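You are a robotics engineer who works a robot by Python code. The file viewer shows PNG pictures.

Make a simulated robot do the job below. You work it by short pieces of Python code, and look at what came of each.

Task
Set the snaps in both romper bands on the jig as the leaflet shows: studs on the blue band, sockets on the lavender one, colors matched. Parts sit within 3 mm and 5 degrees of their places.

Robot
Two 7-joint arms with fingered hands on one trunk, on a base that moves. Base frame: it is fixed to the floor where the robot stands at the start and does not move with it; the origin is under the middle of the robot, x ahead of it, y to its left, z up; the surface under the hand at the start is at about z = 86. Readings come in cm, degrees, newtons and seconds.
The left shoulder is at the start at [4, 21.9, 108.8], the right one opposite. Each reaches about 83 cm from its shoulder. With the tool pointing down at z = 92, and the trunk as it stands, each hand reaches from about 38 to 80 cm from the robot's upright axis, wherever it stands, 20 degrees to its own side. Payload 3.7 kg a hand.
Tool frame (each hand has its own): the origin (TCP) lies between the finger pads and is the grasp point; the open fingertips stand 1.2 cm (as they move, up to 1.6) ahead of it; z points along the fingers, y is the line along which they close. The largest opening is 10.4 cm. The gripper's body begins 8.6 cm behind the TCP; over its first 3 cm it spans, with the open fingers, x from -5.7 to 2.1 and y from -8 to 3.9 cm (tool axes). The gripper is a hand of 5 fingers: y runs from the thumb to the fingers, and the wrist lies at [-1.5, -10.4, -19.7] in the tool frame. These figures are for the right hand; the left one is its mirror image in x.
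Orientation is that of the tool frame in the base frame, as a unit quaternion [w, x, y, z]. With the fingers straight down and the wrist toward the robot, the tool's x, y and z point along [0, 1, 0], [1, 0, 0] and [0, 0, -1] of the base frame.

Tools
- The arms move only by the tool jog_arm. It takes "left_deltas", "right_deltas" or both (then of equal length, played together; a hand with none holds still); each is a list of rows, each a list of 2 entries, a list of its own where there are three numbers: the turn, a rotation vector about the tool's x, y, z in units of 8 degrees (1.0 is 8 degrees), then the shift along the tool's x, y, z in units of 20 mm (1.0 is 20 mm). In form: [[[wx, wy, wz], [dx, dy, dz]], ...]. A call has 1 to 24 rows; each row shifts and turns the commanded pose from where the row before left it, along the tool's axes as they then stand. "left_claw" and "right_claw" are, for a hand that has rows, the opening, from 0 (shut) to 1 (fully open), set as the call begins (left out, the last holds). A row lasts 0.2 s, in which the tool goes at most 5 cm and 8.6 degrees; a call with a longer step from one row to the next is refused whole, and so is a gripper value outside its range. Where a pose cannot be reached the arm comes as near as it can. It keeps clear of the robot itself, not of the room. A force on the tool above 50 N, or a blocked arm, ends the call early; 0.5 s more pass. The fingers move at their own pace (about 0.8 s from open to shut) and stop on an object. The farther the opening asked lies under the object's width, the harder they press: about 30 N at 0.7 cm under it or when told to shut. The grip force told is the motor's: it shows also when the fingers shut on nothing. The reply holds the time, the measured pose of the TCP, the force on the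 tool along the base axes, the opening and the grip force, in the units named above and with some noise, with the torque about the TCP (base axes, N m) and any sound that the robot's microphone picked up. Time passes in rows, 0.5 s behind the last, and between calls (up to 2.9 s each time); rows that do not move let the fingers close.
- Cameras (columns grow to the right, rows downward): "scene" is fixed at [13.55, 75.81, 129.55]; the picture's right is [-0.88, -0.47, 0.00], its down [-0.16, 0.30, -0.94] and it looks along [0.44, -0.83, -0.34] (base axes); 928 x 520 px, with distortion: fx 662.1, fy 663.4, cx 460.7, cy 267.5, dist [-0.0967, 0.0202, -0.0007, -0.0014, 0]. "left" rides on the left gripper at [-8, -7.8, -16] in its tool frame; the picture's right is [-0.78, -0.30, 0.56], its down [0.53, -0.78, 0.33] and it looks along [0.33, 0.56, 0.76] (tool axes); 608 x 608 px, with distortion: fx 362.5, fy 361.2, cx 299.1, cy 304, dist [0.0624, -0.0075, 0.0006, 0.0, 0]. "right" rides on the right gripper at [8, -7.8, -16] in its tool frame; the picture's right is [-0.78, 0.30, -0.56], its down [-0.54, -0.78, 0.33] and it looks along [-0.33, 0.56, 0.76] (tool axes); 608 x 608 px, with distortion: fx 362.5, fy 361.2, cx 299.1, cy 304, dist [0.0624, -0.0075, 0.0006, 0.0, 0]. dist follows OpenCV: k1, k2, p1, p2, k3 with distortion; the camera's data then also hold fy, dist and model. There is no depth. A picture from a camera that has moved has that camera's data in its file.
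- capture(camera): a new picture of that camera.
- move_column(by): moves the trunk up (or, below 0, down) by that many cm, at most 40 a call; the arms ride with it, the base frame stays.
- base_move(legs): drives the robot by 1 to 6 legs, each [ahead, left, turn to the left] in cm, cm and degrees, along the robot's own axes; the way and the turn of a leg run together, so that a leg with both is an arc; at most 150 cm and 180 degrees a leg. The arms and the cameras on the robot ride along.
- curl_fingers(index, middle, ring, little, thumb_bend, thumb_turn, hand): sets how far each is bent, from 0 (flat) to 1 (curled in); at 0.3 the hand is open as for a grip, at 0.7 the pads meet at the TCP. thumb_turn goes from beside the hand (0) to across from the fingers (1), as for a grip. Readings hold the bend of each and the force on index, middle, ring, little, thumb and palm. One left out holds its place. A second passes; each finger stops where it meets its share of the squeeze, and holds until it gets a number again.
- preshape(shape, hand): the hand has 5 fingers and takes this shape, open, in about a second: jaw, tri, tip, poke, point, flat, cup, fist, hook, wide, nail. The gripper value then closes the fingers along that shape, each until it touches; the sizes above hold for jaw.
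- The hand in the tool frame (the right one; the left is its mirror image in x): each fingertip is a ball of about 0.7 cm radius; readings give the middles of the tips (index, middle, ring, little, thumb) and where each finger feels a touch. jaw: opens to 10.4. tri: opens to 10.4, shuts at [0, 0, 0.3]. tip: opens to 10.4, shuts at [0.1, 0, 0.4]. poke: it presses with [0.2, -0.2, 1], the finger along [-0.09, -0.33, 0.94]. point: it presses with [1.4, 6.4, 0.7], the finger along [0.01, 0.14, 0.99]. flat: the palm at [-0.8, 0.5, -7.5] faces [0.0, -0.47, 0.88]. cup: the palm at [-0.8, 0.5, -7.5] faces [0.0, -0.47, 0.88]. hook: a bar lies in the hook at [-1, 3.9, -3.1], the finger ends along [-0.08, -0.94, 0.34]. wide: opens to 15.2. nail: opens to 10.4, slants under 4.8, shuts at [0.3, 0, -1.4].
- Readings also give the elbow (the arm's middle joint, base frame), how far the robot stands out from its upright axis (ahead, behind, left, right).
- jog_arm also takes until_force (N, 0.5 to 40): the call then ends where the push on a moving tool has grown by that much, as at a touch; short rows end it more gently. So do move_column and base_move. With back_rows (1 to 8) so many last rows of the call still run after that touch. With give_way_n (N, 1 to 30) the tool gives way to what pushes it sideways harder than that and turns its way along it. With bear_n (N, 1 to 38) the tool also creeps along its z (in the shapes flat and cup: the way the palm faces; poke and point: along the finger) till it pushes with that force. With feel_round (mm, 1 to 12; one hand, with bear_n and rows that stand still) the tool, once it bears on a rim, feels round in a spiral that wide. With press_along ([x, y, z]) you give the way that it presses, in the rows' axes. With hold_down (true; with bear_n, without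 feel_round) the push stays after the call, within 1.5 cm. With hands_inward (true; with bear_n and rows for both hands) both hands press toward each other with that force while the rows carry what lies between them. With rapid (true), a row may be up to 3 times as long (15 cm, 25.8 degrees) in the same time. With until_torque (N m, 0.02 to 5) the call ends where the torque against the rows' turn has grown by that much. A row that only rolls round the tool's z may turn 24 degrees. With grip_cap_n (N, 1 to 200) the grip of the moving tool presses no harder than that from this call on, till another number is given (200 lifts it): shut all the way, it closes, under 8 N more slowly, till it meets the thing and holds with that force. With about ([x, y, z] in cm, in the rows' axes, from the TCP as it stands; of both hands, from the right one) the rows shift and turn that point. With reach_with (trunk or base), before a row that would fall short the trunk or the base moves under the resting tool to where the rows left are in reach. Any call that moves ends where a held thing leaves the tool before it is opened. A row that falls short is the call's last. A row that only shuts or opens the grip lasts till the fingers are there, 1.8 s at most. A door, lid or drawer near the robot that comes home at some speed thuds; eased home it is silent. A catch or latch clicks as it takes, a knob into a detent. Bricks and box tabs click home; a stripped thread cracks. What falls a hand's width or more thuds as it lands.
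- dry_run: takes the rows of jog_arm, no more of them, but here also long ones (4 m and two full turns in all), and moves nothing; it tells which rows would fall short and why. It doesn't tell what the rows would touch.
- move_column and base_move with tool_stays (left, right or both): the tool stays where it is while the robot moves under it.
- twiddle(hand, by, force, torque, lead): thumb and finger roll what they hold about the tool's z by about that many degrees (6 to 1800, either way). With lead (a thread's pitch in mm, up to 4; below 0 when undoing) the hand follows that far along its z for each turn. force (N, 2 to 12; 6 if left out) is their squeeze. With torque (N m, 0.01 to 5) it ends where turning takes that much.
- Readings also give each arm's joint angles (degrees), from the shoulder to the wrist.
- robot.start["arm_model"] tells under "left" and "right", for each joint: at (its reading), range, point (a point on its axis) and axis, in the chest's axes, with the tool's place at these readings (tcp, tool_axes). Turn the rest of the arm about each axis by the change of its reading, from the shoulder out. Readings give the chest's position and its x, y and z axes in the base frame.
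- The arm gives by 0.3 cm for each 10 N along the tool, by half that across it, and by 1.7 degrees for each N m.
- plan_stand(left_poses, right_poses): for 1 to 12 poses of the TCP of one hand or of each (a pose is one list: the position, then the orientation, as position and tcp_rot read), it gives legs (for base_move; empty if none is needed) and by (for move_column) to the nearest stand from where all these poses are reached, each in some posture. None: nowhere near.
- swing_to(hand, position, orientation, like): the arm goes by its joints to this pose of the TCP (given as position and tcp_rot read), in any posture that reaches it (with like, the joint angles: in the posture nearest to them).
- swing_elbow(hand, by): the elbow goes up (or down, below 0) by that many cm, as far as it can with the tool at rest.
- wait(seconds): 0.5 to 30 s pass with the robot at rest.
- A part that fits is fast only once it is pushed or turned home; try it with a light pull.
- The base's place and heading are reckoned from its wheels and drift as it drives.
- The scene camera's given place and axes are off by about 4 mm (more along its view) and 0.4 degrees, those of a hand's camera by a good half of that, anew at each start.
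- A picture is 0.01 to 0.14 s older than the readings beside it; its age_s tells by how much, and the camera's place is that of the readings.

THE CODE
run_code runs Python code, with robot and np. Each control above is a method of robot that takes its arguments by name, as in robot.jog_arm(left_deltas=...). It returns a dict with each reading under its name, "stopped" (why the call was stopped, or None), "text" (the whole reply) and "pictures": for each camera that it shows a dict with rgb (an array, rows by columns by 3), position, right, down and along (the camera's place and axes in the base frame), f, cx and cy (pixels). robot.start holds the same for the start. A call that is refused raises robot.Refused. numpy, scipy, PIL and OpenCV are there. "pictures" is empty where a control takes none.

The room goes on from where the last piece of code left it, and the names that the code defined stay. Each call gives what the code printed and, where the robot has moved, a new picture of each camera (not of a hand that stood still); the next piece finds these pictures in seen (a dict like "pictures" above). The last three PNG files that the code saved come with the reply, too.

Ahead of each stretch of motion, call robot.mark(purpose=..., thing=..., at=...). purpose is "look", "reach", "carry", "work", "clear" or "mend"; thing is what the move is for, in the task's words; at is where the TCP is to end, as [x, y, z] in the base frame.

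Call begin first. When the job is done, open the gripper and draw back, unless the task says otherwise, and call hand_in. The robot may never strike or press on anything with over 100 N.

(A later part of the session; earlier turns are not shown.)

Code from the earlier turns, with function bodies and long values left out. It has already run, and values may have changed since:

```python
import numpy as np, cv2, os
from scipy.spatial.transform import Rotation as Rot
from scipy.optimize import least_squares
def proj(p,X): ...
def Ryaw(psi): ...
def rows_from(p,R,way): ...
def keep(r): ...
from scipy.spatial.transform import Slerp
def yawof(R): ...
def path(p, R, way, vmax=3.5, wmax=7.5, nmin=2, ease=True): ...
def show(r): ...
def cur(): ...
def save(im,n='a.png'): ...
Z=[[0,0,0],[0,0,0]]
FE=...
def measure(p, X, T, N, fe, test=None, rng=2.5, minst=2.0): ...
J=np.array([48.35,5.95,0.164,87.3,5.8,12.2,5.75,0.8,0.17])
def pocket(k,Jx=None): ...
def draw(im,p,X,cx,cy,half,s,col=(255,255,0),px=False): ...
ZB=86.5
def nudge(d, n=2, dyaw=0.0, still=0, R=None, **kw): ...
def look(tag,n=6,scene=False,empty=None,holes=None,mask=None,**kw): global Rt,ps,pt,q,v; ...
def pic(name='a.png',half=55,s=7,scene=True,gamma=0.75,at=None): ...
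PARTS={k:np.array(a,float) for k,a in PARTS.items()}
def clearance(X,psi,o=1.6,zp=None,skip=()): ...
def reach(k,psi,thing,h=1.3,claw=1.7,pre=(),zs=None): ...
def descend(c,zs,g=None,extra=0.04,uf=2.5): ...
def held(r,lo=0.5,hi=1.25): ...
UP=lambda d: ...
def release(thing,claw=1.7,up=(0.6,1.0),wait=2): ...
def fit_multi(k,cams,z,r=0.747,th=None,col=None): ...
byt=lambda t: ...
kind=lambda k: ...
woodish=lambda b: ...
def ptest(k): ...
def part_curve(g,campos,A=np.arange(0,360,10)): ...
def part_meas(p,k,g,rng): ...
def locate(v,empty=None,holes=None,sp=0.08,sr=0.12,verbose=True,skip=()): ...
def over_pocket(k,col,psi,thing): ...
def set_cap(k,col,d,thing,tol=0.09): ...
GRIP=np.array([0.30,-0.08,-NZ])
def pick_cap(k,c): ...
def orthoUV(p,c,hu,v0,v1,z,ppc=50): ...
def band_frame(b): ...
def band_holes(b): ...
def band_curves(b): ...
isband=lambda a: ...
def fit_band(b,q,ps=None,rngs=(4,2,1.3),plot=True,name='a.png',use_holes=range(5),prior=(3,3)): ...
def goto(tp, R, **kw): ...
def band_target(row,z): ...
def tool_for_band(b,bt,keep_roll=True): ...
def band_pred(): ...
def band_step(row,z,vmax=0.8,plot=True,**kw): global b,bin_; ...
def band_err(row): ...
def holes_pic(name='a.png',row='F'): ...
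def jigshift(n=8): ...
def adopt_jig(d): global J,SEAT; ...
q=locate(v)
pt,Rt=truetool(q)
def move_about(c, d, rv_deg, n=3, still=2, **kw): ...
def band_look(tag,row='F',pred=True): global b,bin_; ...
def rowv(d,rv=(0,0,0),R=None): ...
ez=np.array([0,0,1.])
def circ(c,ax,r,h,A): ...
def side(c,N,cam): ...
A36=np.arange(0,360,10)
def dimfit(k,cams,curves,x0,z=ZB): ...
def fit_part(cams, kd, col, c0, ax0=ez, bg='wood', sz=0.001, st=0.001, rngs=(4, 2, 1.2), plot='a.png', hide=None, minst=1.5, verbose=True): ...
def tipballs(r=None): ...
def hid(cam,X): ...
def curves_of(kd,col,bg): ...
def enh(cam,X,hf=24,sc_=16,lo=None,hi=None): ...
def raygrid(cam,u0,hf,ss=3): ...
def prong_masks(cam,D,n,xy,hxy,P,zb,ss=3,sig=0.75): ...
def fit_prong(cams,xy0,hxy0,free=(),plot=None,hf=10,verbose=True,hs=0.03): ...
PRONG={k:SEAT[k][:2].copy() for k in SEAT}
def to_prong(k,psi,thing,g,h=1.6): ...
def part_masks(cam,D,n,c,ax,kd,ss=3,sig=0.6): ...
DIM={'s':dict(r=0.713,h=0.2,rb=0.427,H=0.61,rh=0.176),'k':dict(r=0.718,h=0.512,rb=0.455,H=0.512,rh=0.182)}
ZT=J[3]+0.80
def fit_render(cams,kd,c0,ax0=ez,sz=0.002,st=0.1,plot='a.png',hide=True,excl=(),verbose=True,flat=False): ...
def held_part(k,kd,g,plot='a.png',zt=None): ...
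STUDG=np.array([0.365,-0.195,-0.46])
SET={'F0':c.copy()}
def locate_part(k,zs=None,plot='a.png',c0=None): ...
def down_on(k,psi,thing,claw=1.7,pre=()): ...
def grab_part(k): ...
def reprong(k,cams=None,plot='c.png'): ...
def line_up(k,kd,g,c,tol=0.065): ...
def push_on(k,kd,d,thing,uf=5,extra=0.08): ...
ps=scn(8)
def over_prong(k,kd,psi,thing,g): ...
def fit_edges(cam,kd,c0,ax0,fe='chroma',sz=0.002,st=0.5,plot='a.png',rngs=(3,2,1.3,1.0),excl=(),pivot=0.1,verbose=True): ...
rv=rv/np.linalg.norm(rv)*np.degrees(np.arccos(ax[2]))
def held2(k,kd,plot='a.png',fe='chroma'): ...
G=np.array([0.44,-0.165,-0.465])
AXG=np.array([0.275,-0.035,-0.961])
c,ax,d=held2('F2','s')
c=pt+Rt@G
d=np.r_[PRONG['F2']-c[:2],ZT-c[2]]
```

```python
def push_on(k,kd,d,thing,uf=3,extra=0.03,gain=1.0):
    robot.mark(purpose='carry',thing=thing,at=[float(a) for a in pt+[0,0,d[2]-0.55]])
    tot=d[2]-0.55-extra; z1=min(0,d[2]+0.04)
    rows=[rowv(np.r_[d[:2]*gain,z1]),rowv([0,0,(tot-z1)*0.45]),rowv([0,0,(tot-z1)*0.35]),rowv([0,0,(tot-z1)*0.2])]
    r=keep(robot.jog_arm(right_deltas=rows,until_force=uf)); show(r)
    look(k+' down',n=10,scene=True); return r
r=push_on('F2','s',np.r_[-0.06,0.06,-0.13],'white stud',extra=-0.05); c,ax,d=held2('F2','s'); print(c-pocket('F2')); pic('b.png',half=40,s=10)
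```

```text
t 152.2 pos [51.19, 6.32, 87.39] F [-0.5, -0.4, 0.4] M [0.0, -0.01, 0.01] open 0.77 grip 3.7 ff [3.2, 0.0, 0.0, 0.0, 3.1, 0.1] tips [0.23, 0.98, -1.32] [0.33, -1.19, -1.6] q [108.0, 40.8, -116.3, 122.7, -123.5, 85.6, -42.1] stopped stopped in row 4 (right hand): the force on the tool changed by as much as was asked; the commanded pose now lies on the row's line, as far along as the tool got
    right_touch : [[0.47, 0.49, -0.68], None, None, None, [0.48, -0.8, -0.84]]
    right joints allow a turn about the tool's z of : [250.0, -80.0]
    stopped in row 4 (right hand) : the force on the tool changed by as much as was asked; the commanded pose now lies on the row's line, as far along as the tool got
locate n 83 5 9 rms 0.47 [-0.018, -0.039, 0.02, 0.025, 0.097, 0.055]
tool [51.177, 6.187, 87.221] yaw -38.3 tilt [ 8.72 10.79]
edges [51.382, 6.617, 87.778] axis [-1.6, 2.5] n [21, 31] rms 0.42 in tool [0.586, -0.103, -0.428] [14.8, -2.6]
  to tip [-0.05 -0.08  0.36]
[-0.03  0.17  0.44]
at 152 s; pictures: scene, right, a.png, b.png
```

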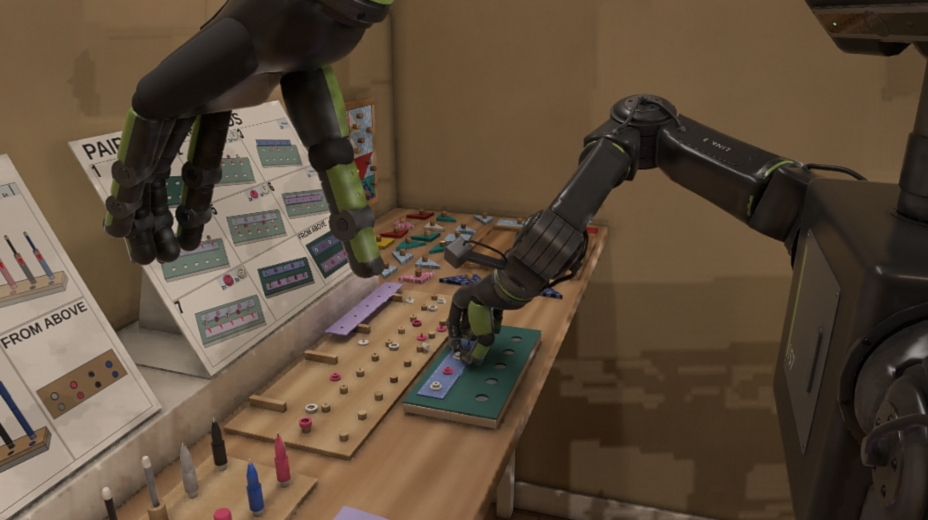

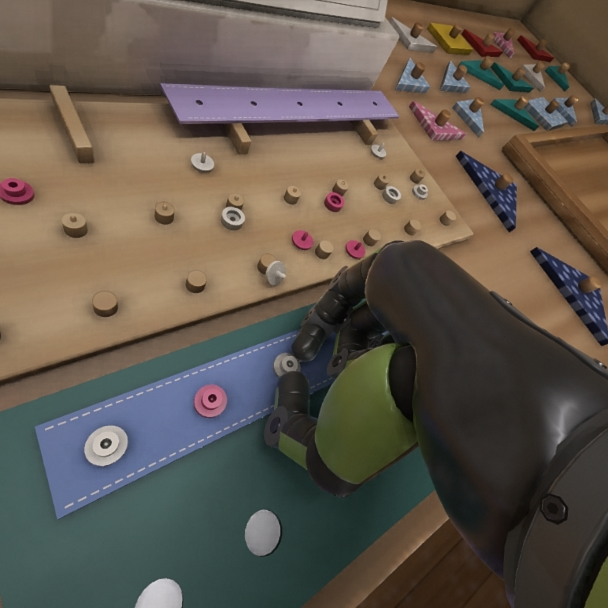

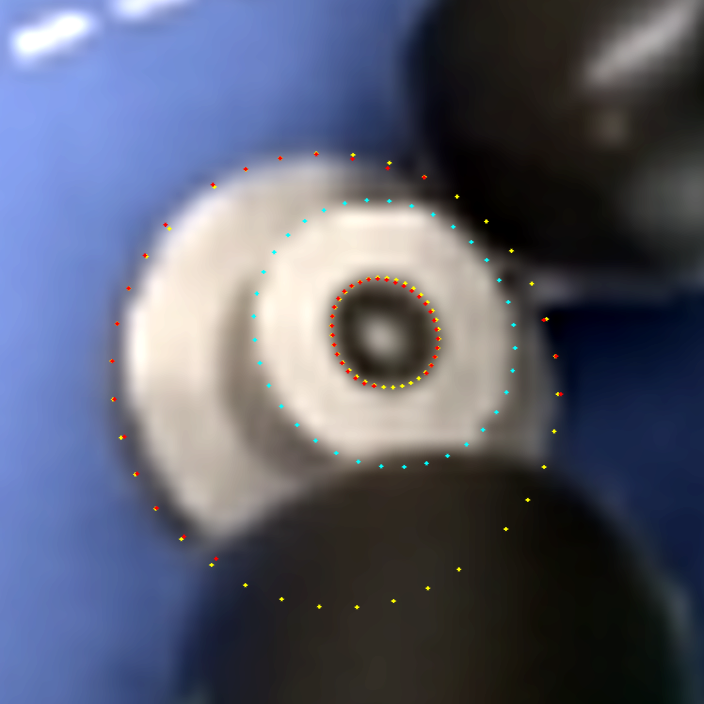

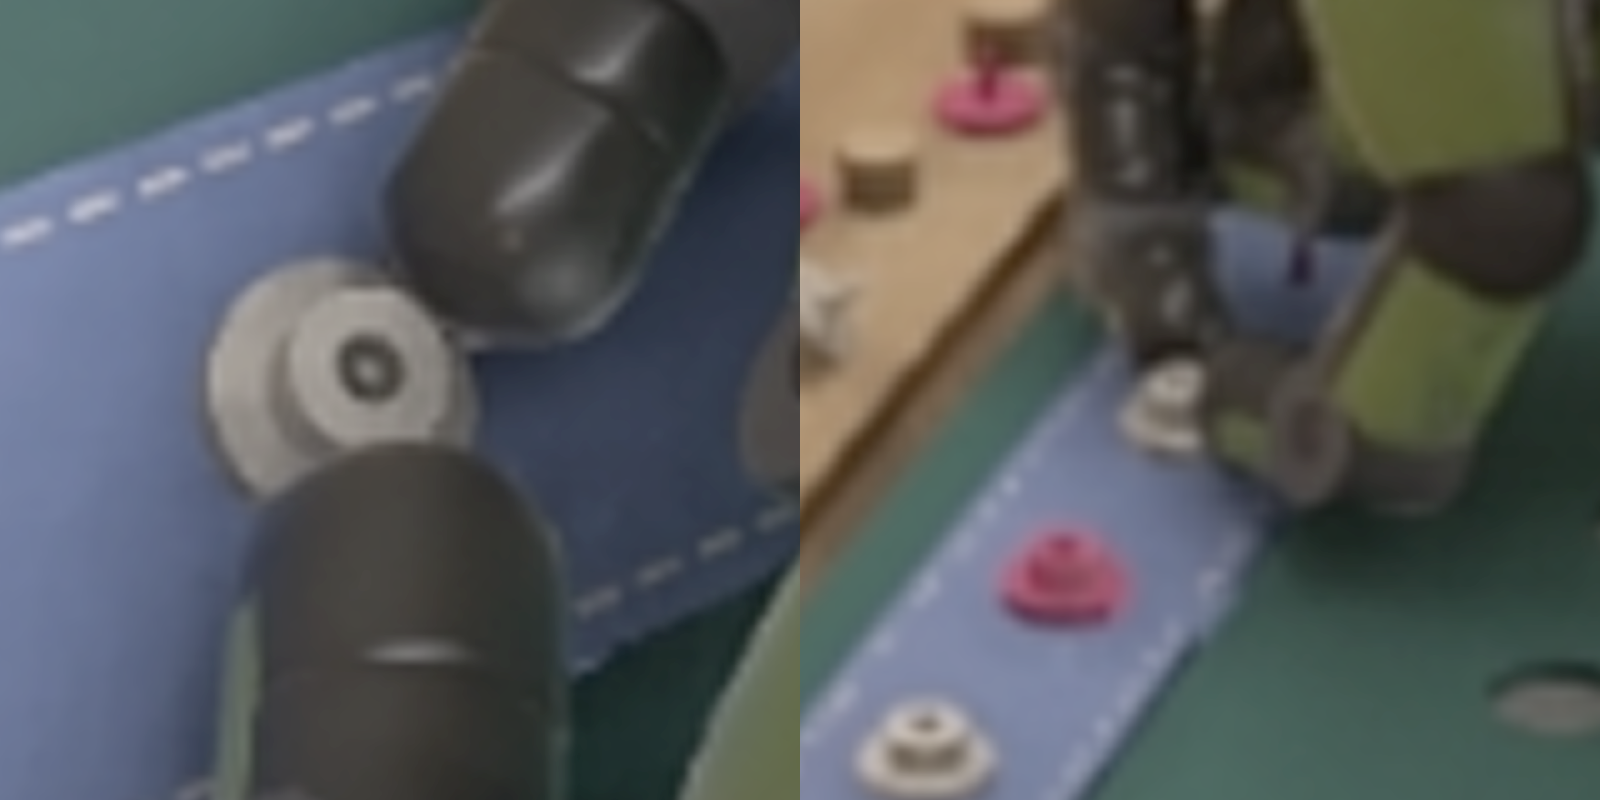

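```python
PRESSG=np.array([0.33,-0.15,-0.45])
def let_go(k,kd,c,thing,claw=1.5,psi=None,unload=0.0):
    R=Ryaw(yawof(Rt) if psi is None else psi); top=J[3]+0.28+DIM[kd]['H']
    tp=np.r_[c[:2],top+0.22]-R@PRESSG; robot.mark(purpose='clear',thing=thing,at=[float(a) for a in tp])
    p,Rc=cur(); dz=tp[2]-pt[2]+unload; rv=Rot.from_matrix(R@Rt.T).magnitude()
    way=[(p+[0,0,unload*0.7],Rc),(p+[0,0,dz*0.55],Rc)]
    n=1 if rv<0.05 else 2; sl=Slerp([0,1],Rot.from_matrix([Rc,R@Rt.T@Rc]))
    for i in range(1,n+1): t=i/n; way.append((p+np.r_[(tp-pt)[:2]*t,dz*(0.55+0.45*min(1,t*1.6))],sl(t).as_matrix()))
    r=keep(robot.jog_arm(right_deltas=rows_from(p,Rc,way),right_claw=claw/10.4)); show(r)
    look(k+' open',n=10,scene=True); c,ax=fit_render([q,ps],kd,np.r_[c[:2],J[3]+0.29],sz=0.05,st=0.03,plot='a.png'); print('from pocket',np.round(c-pocket(k),3)); return r,c
def press_home(k,kd,c,thing,uf=10,deep=0.42):
    d=np.r_[c[:2],J[3]+0.28+DIM[kd]['H']]-(pt+Rt@PRESSG); robot.mark(purpose='work',thing=thing,at=[float(a) for a in pt+d])
    up=max(0,d[2]+0.15); tot=d[2]-up-deep
    rows=[rowv(np.r_[d[:2],up]),Z]+[rowv([0,0,tot/3])]*3
    r=keep(robot.jog_arm(right_deltas=rows,right_claw=0,grip_cap_n=8,until_force=uf)); show(r); SET[k]=c.copy(); return r
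r,c=let_go('F2','s',np.r_[51.37,6.58,0],'white stud')
if np.linalg.norm((c-pocket('F2'))[:2])<0.2 and c[2]<J[3]+0.38: r=press_home('F2','s',c,'white stud')
```

```text
t 154.2 pos [51.35, 6.42, 88.09] F [-0.7, 0.1, 0.2] M [0.02, 0.0, -0.01] open 1.5 grip 0.0 ff [0.0, 0.1, 0.1, 0.1, 0.0, 0.0] tips [0.28, 1.49, -1.27] [0.19, -1.51, -1.56] q [109.6, 32.9, -115.4, 113.0, -110.6, 91.9, -53.4] stopped None
    right joints allow a turn about the tool's z of : [260.0, -90.0]
locate n 66 5 8 rms 0.42 [0.007, -0.019, -0.024, -0.045, 0.078, -0.101]
tool [51.351, 6.355, 87.925] yaw -38.33 tilt [-0.2   0.09]
part [51.372, 6.554, 87.629] axis [-0.6, 1.1] rms 0.59 in tool [0.169, -0.106, 0.296] [0.4, -1.4]
from pocket [-0.04  0.1   0.29]
t 155.7 pos [51.28, 6.11, 87.8] F [-0.3, -0.8, 4.7] M [0.0, 0.02, 0.0] open 0.0 grip 7.7 ff [0.1, 0.0, 0.0, 0.0, 0.0, 0.0] tips [0.49, 0.18, -1.52] [0.31, -0.84, -1.62] q [109.3, 33.1, -115.6, 113.2, -111.2, 91.6, -53.1] stopped None
    right joints allow a turn about the tool's z of : [260.0, -90.0]
    heard : snap
at 156 s; pictures: scene, right, a.png
```

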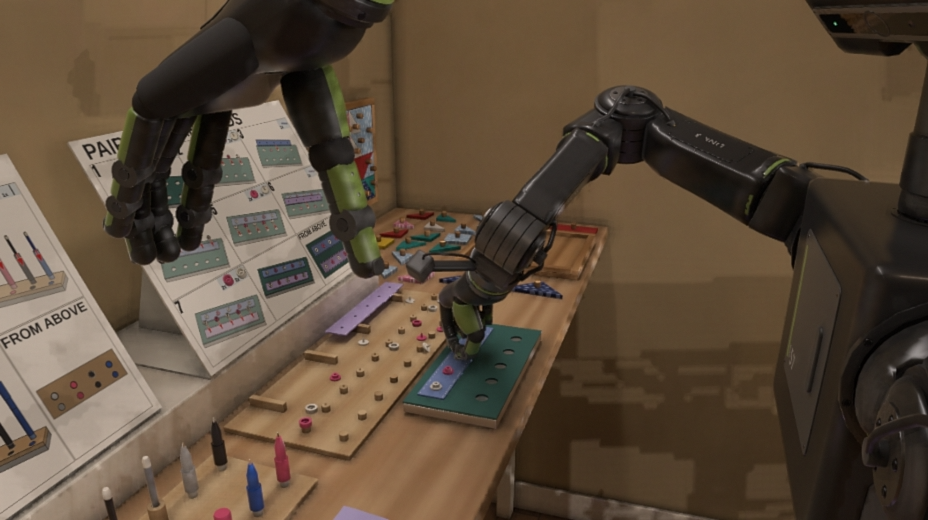

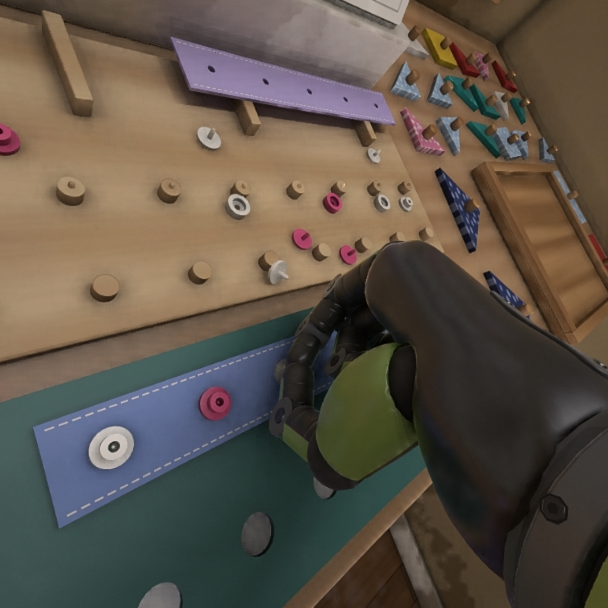

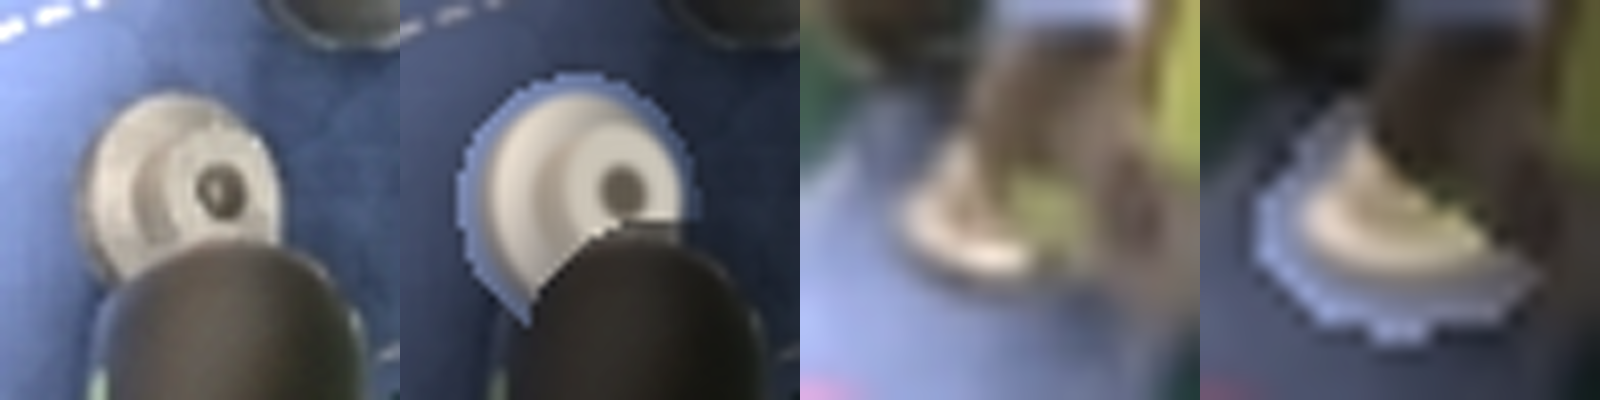

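```python
def down_on(k,psi,thing,claw=1.7,pre=(),h=1.3):
    r=reach(k,psi,thing,claw=claw,pre=pre,h=h); look(k+' above',skip=[k]); c=locate_part(k,plot=None)
    if np.linalg.norm(c[:2]-PARTS[k])>0.15: print('differs from map',c[:2]-PARTS[k]); c[:2]=PARTS[k]
    r=descend(c,c[2],extra=0.0,uf=3); look(k+' down',skip=[k]); c=locate_part(k); t=Rt.T@(c-pt)
    return c,(0.14<t[0]<0.46 and abs(t[1]+0.08)<0.3 and t[2]<-0.2)
def over_prong(k,kd,psi,thing,g,fe='chroma'):
    global G,AXG
    r=to_prong(k,psi,thing,g,h=2.3); look(k+' above',n=10,scene=True); pic('b.png',half=40,s=10)
    if not held(r,0.5,1.6): raise RuntimeError('hold changed')
    PRONG[k]=reprong(k); G=np.array(g,float); AXG=np.array([0,0,-1.]); held_part(k,kd,g,plot=None); c,ax,d=held2(k,kd,fe=fe)
    return c,ax
c,ok=down_on('sp1',-2,'pink stud',pre=[UP(0.7)],h=1.65); print(ok)
if ok:
    grab_part('sp1'); PRONG['F3']=pocket('F3')[:2].copy(); c,ax=over_prong('F3','s',-12,'pink stud',STUDG)
else: pic('b.png')
```

```text
t 157.8 pos [63.79, 16.97, 87.55] F [-0.2, -0.7, 0.4] M [-0.01, 0.0, -0.01] open 1.63 grip 0.1 ff [0.0, 0.0, 0.1, 0.0, 0.1, 0.0] tips [0.29, 1.58, -1.38] [0.31, -1.62, -1.48] q [102.2, 21.0, -111.6, 81.5, -113.6, 64.3, -99.6] stopped None
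    right joints allow a turn about the tool's z of : [80.0, -40.0]
locate n 0 0 3 rms 0.56 [0.024, -0.077, 0.002, 0.01, -0.011, 0.021]
tool [63.718, 16.932, 87.392] yaw -1.59 tilt [-0.15 -0.07]
part [63.75, 17.253, 86.5] axis [-0.0, 0.0] rms 0.55 in tool [0.323, 0.025, 0.892] [-0.1, -0.1]
move [ 0.1   0.02 -1.35]
t 159.3 pos [63.87, 16.91, 86.18] F [0.8, 0.2, 1.7] M [0.02, 0.0, 0.0] open 1.68 grip 0.1 ff [2.0, 0.1, 0.0, 0.0, 0.1, 0.0] tips [0.29, 1.6, -1.37] [0.31, -1.62, -1.48] q [100.8, 20.8, -112.1, 81.0, -115.0, 63.3, -98.6] stopped None
    right_touch : [[0.66, 1.42, -0.71], None, None, None, None]
    right joints allow a turn about the tool's z of : [80.0, -40.0]
locate n 0 0 1 rms 0.66 [0.005, -0.02, 0.163, -0.014, -0.025, -0.004]
tool [63.813, 16.97, 86.173] yaw -1.76 tilt [0.06 0.05]
part [63.74, 17.183, 86.5] axis [0.0, -0.0] rms 0.59 in tool [0.211, -0.08, -0.327] [0.1, 0.1]
True
t 160.6 pos [63.87, 16.86, 86.19] F [0.2, -0.2, 2.9] M [-0.03, -0.01, -0.01] open 0.84 grip 4.1 ff [4.4, 0.0, 0.0, 0.0, 3.1, 0.0] tips [0.32, 1.05, -1.41] [0.36, -1.36, -1.5] q [100.8, 20.8, -112.1, 81.0, -114.9, 63.3, -98.6] stopped None
    right_mean force : [0.8, -0.08, 2.75]
    right_touch : [[0.47, 0.82, -0.75], None, None, None, [0.16, -0.74, -0.8]]
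    right joints allow a turn about the tool's z of : [80.0, -40.0]
t 163.3 pos [52.25, 1.68, 90.06] F [-0.1, -0.6, -0.6] M [0.01, -0.02, -0.01] open 0.66 grip 4.3 ff [3.9, 0.0, 0.0, 0.1, 3.5, 0.1] tips [0.4, 1.03, -1.3] [0.3, -1.43, -1.49] q [113.4, 50.9, -116.1, 120.5, -119.0, 76.7, -85.0] stopped None
    right_touch : [[0.28, 0.48, -0.71], None, None, None, [0.23, -0.88, -0.72]]
    right joints allow a turn about the tool's z of : [290.0, -60.0]
locate n 171 5 4 rms 0.47 [0.055, -0.002, -0.105, 0.005, 0.068, 0.012]
tool [52.275, 1.68, 89.966] yaw -11.96 tilt [-0.16 -0.11]
prong [52.005, 2.302] hole [51.979, 2.298] rel [0.026, 0.004] {} rms 0.65
   prong - pocket [-0.09 -0.  ]
part [52.187, 2.161, 90.426] axis [0.8, -0.8] rms 0.98 in tool [0.451, -0.186, -0.46] [-0.7, 0.8]
  to tip [-0.18  0.14 -2.28]
edges [52.163, 2.204, 90.427] axis [5.0, -5.3] n [16, 36] rms 0.54 in tool [0.488, -0.219, -0.461] [-4.3, 5.9]
  to tip [-0.16  0.1  -2.29]
at 163 s; pictures: scene, right, b.png, c.png, a.png
```

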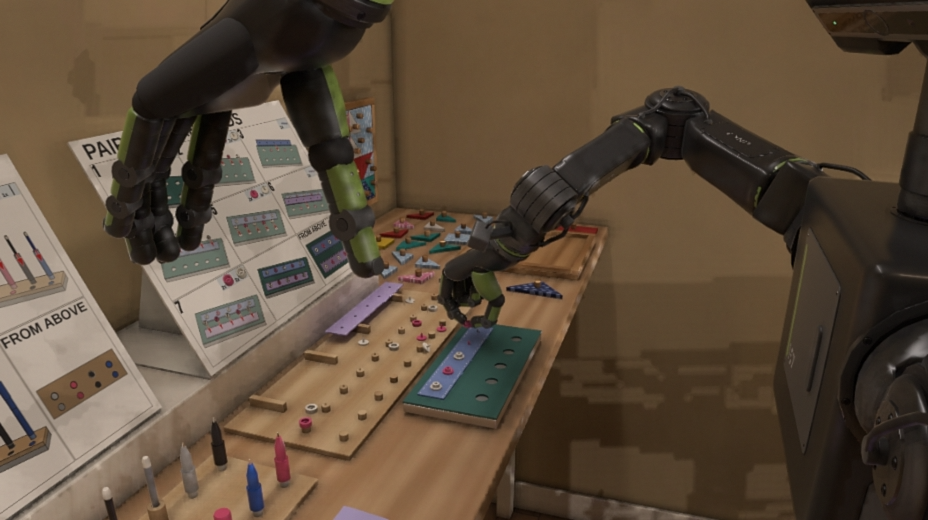

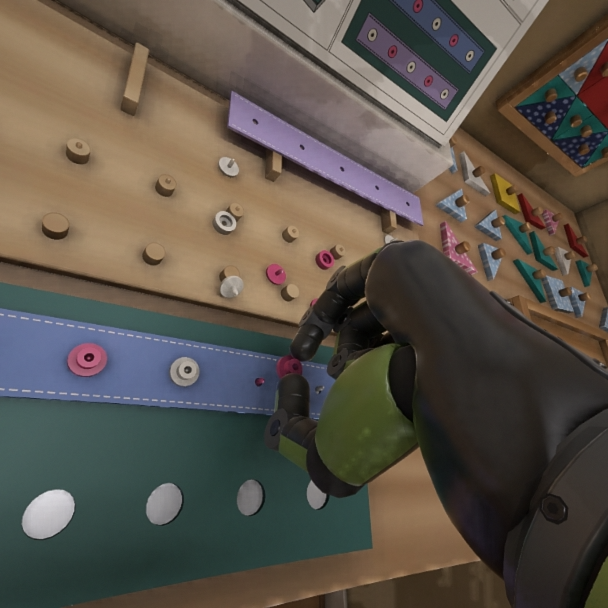

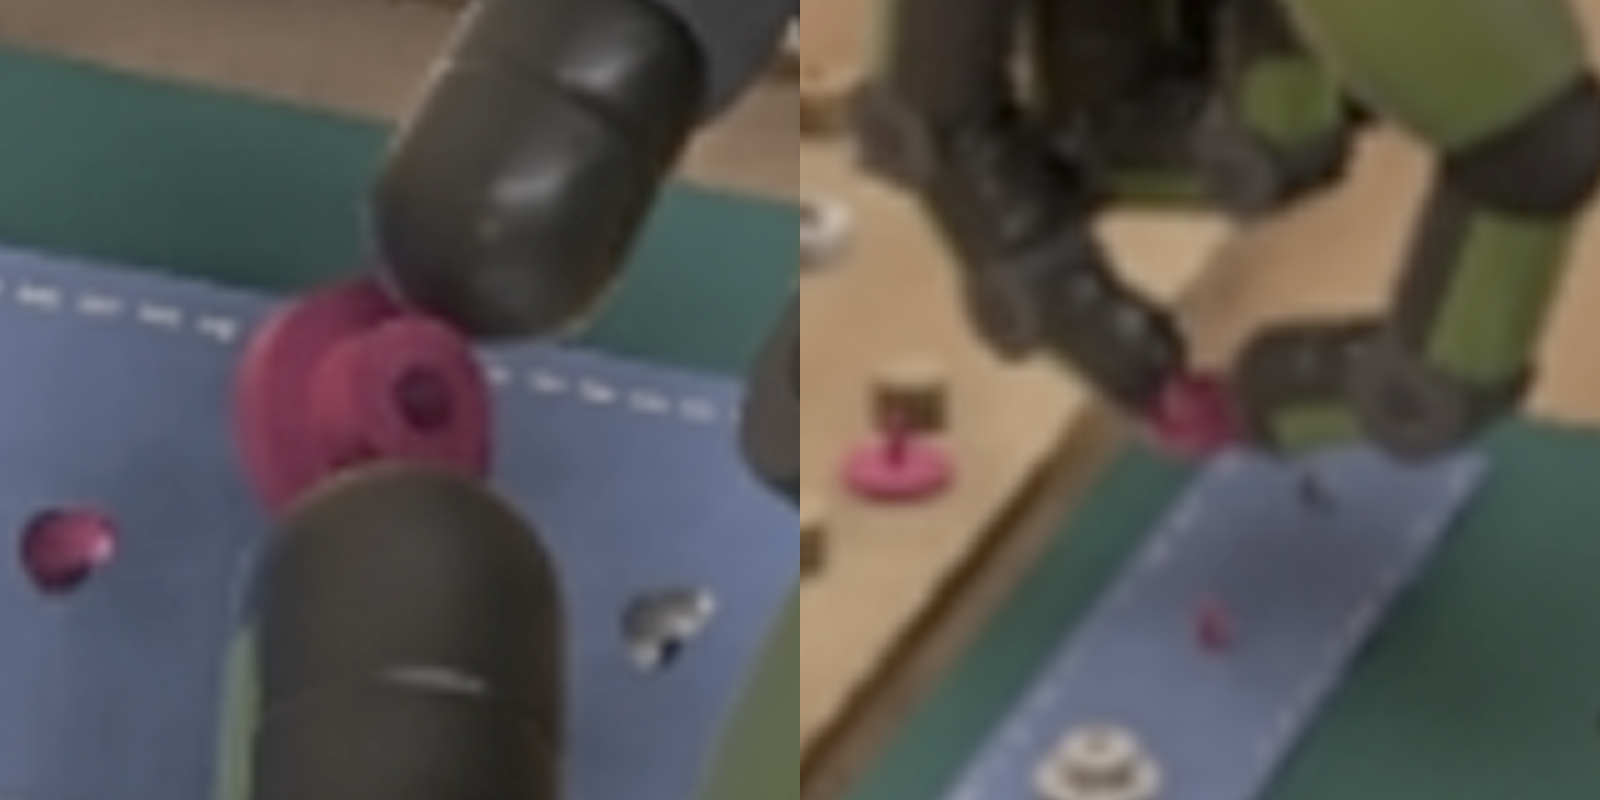

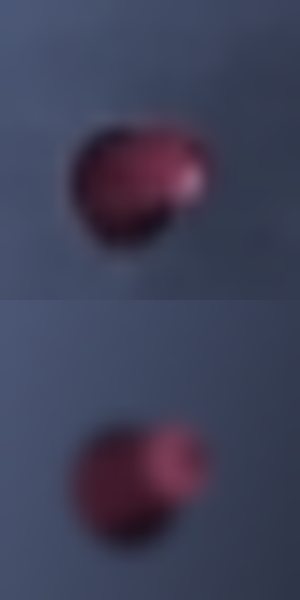

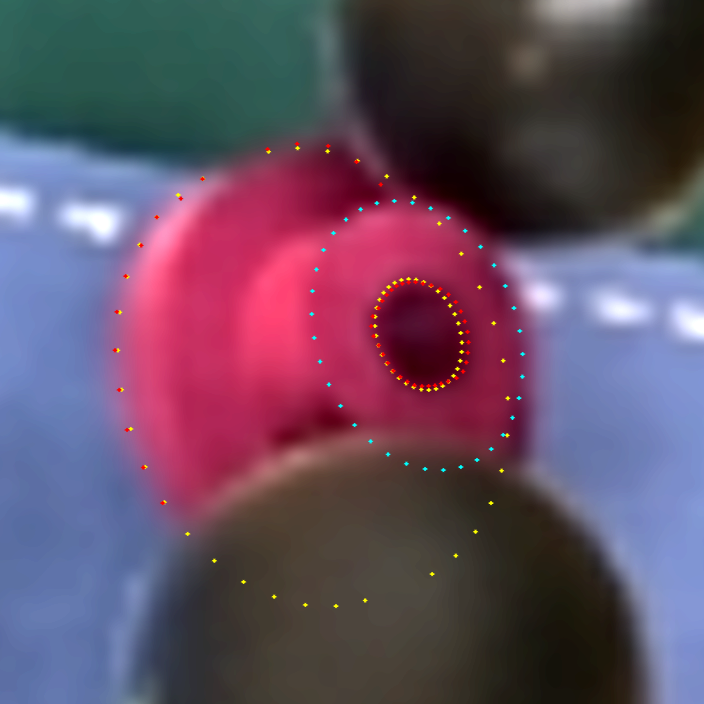

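```python
def line_up(k,kd,g,c,tol=0.075):
    r=nudge(np.r_[PRONG[k]-c[:2],ZT+0.2-c[2]],n=3,until_force=3)
    for it in range(4):
        look(k+' low',n=10); c,ax,d=held_part(k,kd,g)
        if np.hypot(*d[:2])<tol: return c,d
        if it==3 or np.hypot(*d[:2])>0.4: raise RuntimeError('not lined up')
        r=nudge(np.r_[d[:2],min(0,d[2]+0.1)],n=1,until_force=3)
c=pt+Rt@[0.455,-0.19,-0.46]
c,d=line_up('F3','s',np.array([0.45,-0.19,-0.46]),c)
r=push_on('F3','s',d,'pink stud',gain=0.7); c,ax=fit_render([q,ps],'s',np.r_[PRONG['F3'],J[3]+0.33],sz=0.1,plot='a.png'); print(c-pocket('F3')); pic('b.png',half=40,s=10)
```

```text
t 164.9 pos [52.07, 2.0, 87.87] F [0.3, 0.2, -1.0] M [0.0, 0.03, 0.0] open 0.66 grip 3.7 ff [4.0, 0.0, 0.0, 0.0, 3.5, 0.0] tips [0.4, 1.03, -1.3] [0.3, -1.43, -1.49] q [110.7, 50.0, -117.0, 120.7, -122.1, 75.9, -82.5] stopped None
    right_touch : [[0.19, 0.52, -0.68], None, None, None, [0.16, -0.93, -0.65]]
    right joints allow a turn about the tool's z of : [290.0, -60.0]
locate n 162 5 5 rms 0.53 [0.015, 0.046, 0.115, 0.086, 0.06, -0.079]
tool [52.102, 2.027, 87.865] yaw -11.94 tilt [-0.25 -0.15]
part [51.997, 2.49, 88.324] axis [3.8, -1.1] rms 0.86 in tool [0.429, -0.201, -0.46] [-0.5, 3.7]
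  to tip [ 0.01 -0.19 -0.18]
t 165.4 pos [52.22, 1.9, 87.81] F [0.2, 0.0, -0.3] M [0.0, -0.02, -0.04] open 0.66 grip 4.1 ff [4.0, 0.0, 0.0, 0.0, 3.5, 0.0] tips [0.4, 1.03, -1.3] [0.3, -1.43, -1.49] q [110.7, 50.2, -117.0, 120.6, -122.1, 75.8, -82.7] stopped None
    right_touch : [[0.31, 0.46, -0.66], None, None, None, [0.19, -0.92, -0.63]]
    right joints allow a turn about the tool's z of : [290.0, -60.0]
locate n 165 5 5 rms 0.51 [0.059, -0.022, -0.028, -0.015, -0.006, -0.127]
tool [52.144, 1.918, 87.872] yaw -11.94 tilt [-0.25 -0.15]
part [52.04, 2.381, 88.331] axis [3.6, -1.3] rms 0.82 in tool [0.43, -0.2, -0.46] [-0.8, 3.6]
  to tip [-0.03 -0.08 -0.19]
t 166.1 pos [52.06, 1.79, 87.91] F [-0.6, -0.6, -0.5] M [-0.01, -0.02, 0.01] open 0.66 grip 3.8 ff [4.0, 0.1, 0.0, 0.0, 3.5, 0.0] tips [0.4, 1.03, -1.3] [0.3, -1.43, -1.49] q [110.6, 50.4, -117.1, 120.9, -122.4, 75.8, -82.6] stopped None
    right_touch : [[0.28, 0.51, -0.7], None, None, None, [0.22, -0.91, -0.7]]
    right joints allow a turn about the tool's z of : [290.0, -60.0]
locate n 158 5 5 rms 0.50 [-0.021, 0.057, -0.078, 0.006, 0.011, -0.045]
tool [52.048, 1.809, 87.782] yaw -11.98 tilt [-0.22 -0.14]
part [51.949, 2.269, 88.241] axis [2.8, -1.3] rms 0.84 in tool [0.429, -0.193, -0.46] [-0.9, 2.8]
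  to tip [ 0.06  0.03 -0.1 ]
t 167.7 pos [52.12, 1.7, 87.32] F [-0.4, -0.3, 1.4] M [-0.03, 0.03, -0.01] open 0.41 grip 3.8 ff [4.5, 0.0, 0.0, 0.0, 4.5, 0.0] tips [0.47, 0.86, -1.35] [0.17, -1.14, -1.5] q [109.9, 50.4, -117.3, 120.7, -123.1, 75.4, -82.3] stopped stopped in row 4 (right hand): the force on the tool changed by as much as was asked; the commanded pose now lies on the row's line, as far along as the tool got
    right_touch : [[0.43, 0.39, -0.75], None, None, None, [0.05, -0.54, -0.83]]
    right joints allow a turn about the tool's z of : [290.0, -60.0]
    heard : snap
    stopped in row 4 (right hand) : the force on the tool changed by as much as was asked; the commanded pose now lies on the row's line, as far along as the tool got
locate n 163 5 5 rms 0.49 [0.004, -0.031, -0.004, 0.052, -0.016, 0.046]
tool [52.116, 1.805, 87.294] yaw -11.95 tilt [-0.23 -0.13]
part [51.989, 2.403, 87.698] axis [-1.5, -0.2] rms 1.00 in tool [0.557, -0.249, -0.406] [-0.7, -1.7]
[-0.11  0.1   0.36]
at 168 s; pictures: scene, right, a.png, b.png
```

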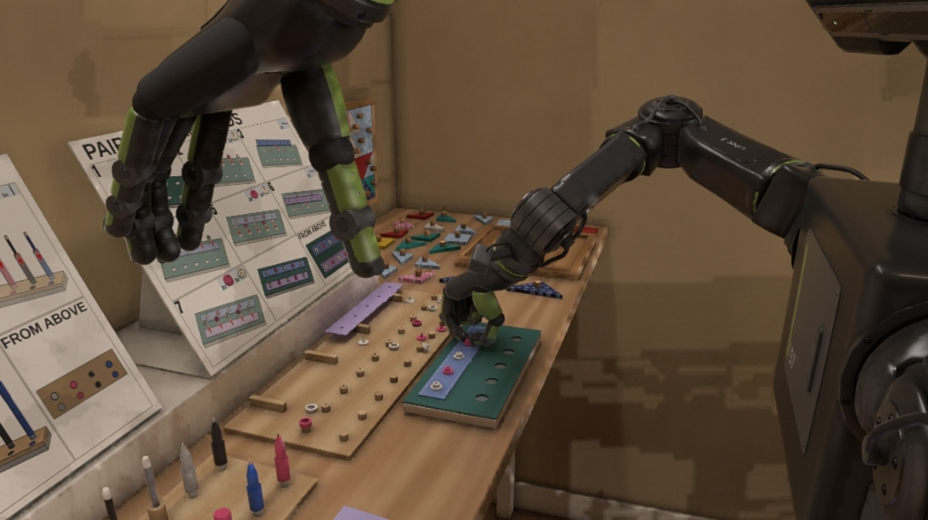

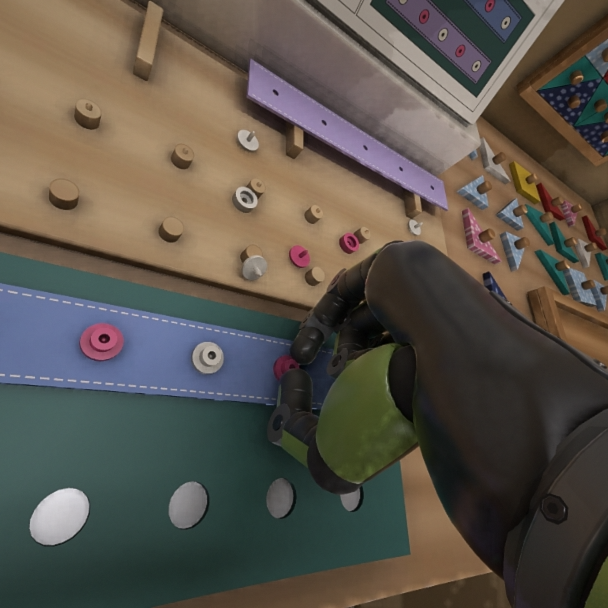

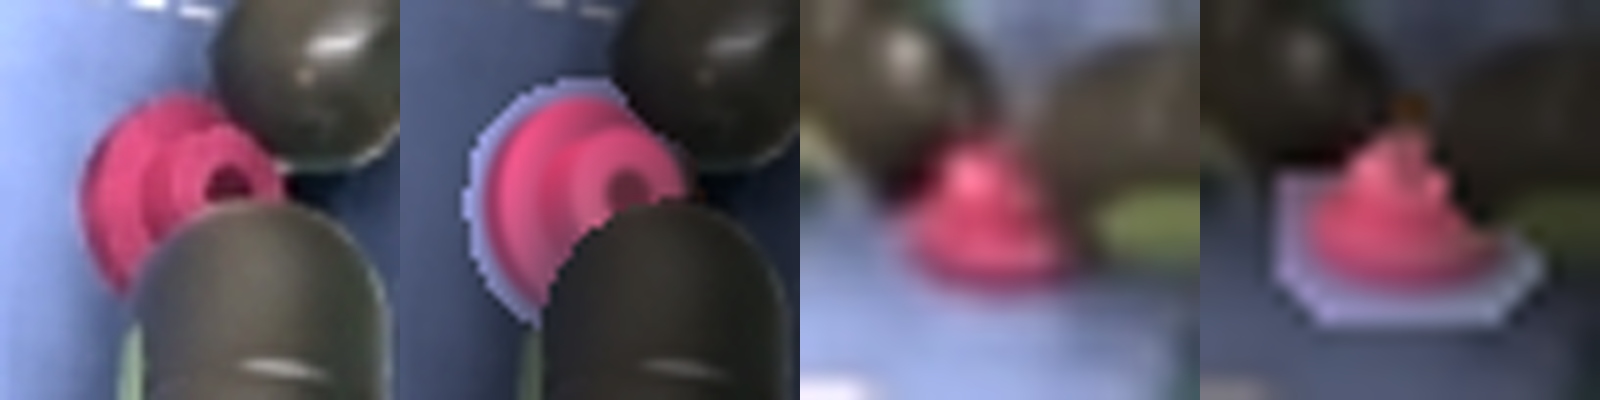

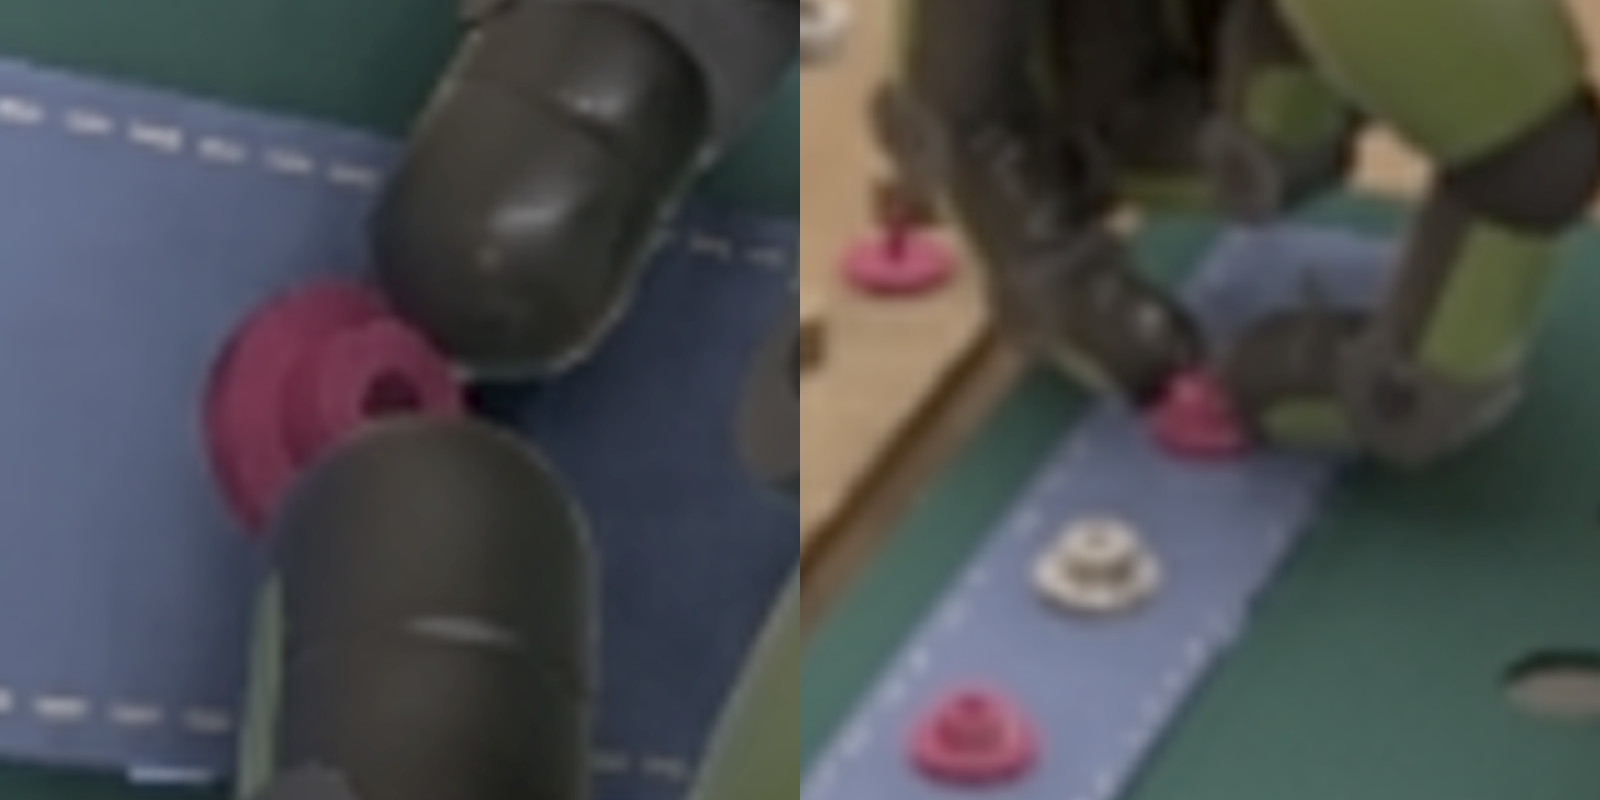

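```python
r=release('pink stud',claw=1.7,up=(0.6,0.8),wait=1)
look('F3 done',n=10,scene=True); c,ax=fit_render([q,ps],'s',np.r_[c[:2],J[3]+0.29],sz=0.1,plot='a.png'); print(c-pocket('F3')); SET['F3']=c.copy(); pic('b.png',half=50,s=8,at=c)
for k in ('F1','F2'): fit_render([q,ps],'s',SET[k],sz=0.1,plot=None)
p,Rc=cur()
for psi in (45,48,51,-60):
    R=Ryaw(psi); tgt=np.r_[PARTS['sw2'],ZB]-R@GRIP
    rows=rows_from(p,Rc,path(p,Rc,[(tgt+[0,0,2.5],R),(tgt,R)],3.5,8)); print(psi,clearance(PARTS['sw2'],psi,1.6,None,('sw2',)),robot.dry_run(right_deltas=rows)['text'][:300])
```

```text
t 169.4 pos [52.09, 1.82, 88.66] F [0.4, 0.3, 0.1] M [0.01, 0.03, -0.01] open 1.85 grip 0.1 ff [0.0, 0.0, 0.0, 0.0, 0.1, 0.0] tips [0.3, 1.55, -1.4] [0.2, -1.67, -1.53] q [111.4, 50.6, -116.3, 120.8, -121.1, 76.5, -83.6] stopped None
    right joints allow a turn about the tool's z of : [290.0, -60.0]
locate n 164 5 5 rms 0.49 [-0.071, -0.09, 0.013, -0.056, 0.02, -0.006]
tool [52.082, 1.813, 88.616] yaw -11.95 tilt [-0.26 -0.18]
part [52.012, 2.388, 87.672] axis [-0.4, -0.1] rms 0.65 in tool [0.551, -0.184, 0.943] [-0.4, -0.6]
[-0.08  0.08  0.33]
part [50.694, 10.668, 87.646] axis [-0.3, 0.1] rms 0.56 in tool [8.379, -3.188, 0.949] [-0.2, -0.5]
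part [51.342, 6.518, 87.642] axis [-0.9, 0.5] rms 0.48 in tool [4.454, -1.694, 0.962] [0.1, -1.2]
45 (np.float64(0.19265284882941236), 'n9') right hand would fall short: row 7, 8, 9 (row 7: joint 7 at its end (1 is at the shoulder); short by 1.4 cm and 5.0 degrees; another posture of the arm reaches the last pose; with reach_with the robot looks for a place from which the rows are in reach)
right fingertips at the last pose, as now bent 
48 (np.float64(0.3368264025870982), 'n9') right hand would fall short: row 7, 8, 9 (row 7: joint 7 at its end (1 is at the shoulder); short by 1.8 cm and 6.0 degrees; another posture of the arm reaches the last pose; with reach_with the robot looks for a place from which the rows are in reach)
right fingertips at the last pose, as now bent 
51 (np.float64(0.4302304218870313), 'f9') right hand would fall short: row 7, 8, 9 (row 7: joint 7 at its end (1 is at the shoulder); short by 2.1 cm and 8.0 degrees; another posture of the arm reaches the last pose; with reach_with the robot looks for a place from which the rows are in reach)
right fingertips at the last pose, as now bent 
-60 (np.float64(0.09779927005977251), 'kw2') every row is in reach
right fingertips at the last pose, as now bent (base frame): [[64.8, -12.8, 87.6], [62.7, -11.7, 91.0], [61.2, -12.2, 91.8], [60.2, -12.7, 92.4], [63.1, -10.0, 87.7]]
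at 169 s; pictures: scene, right, a.png, b.png
```

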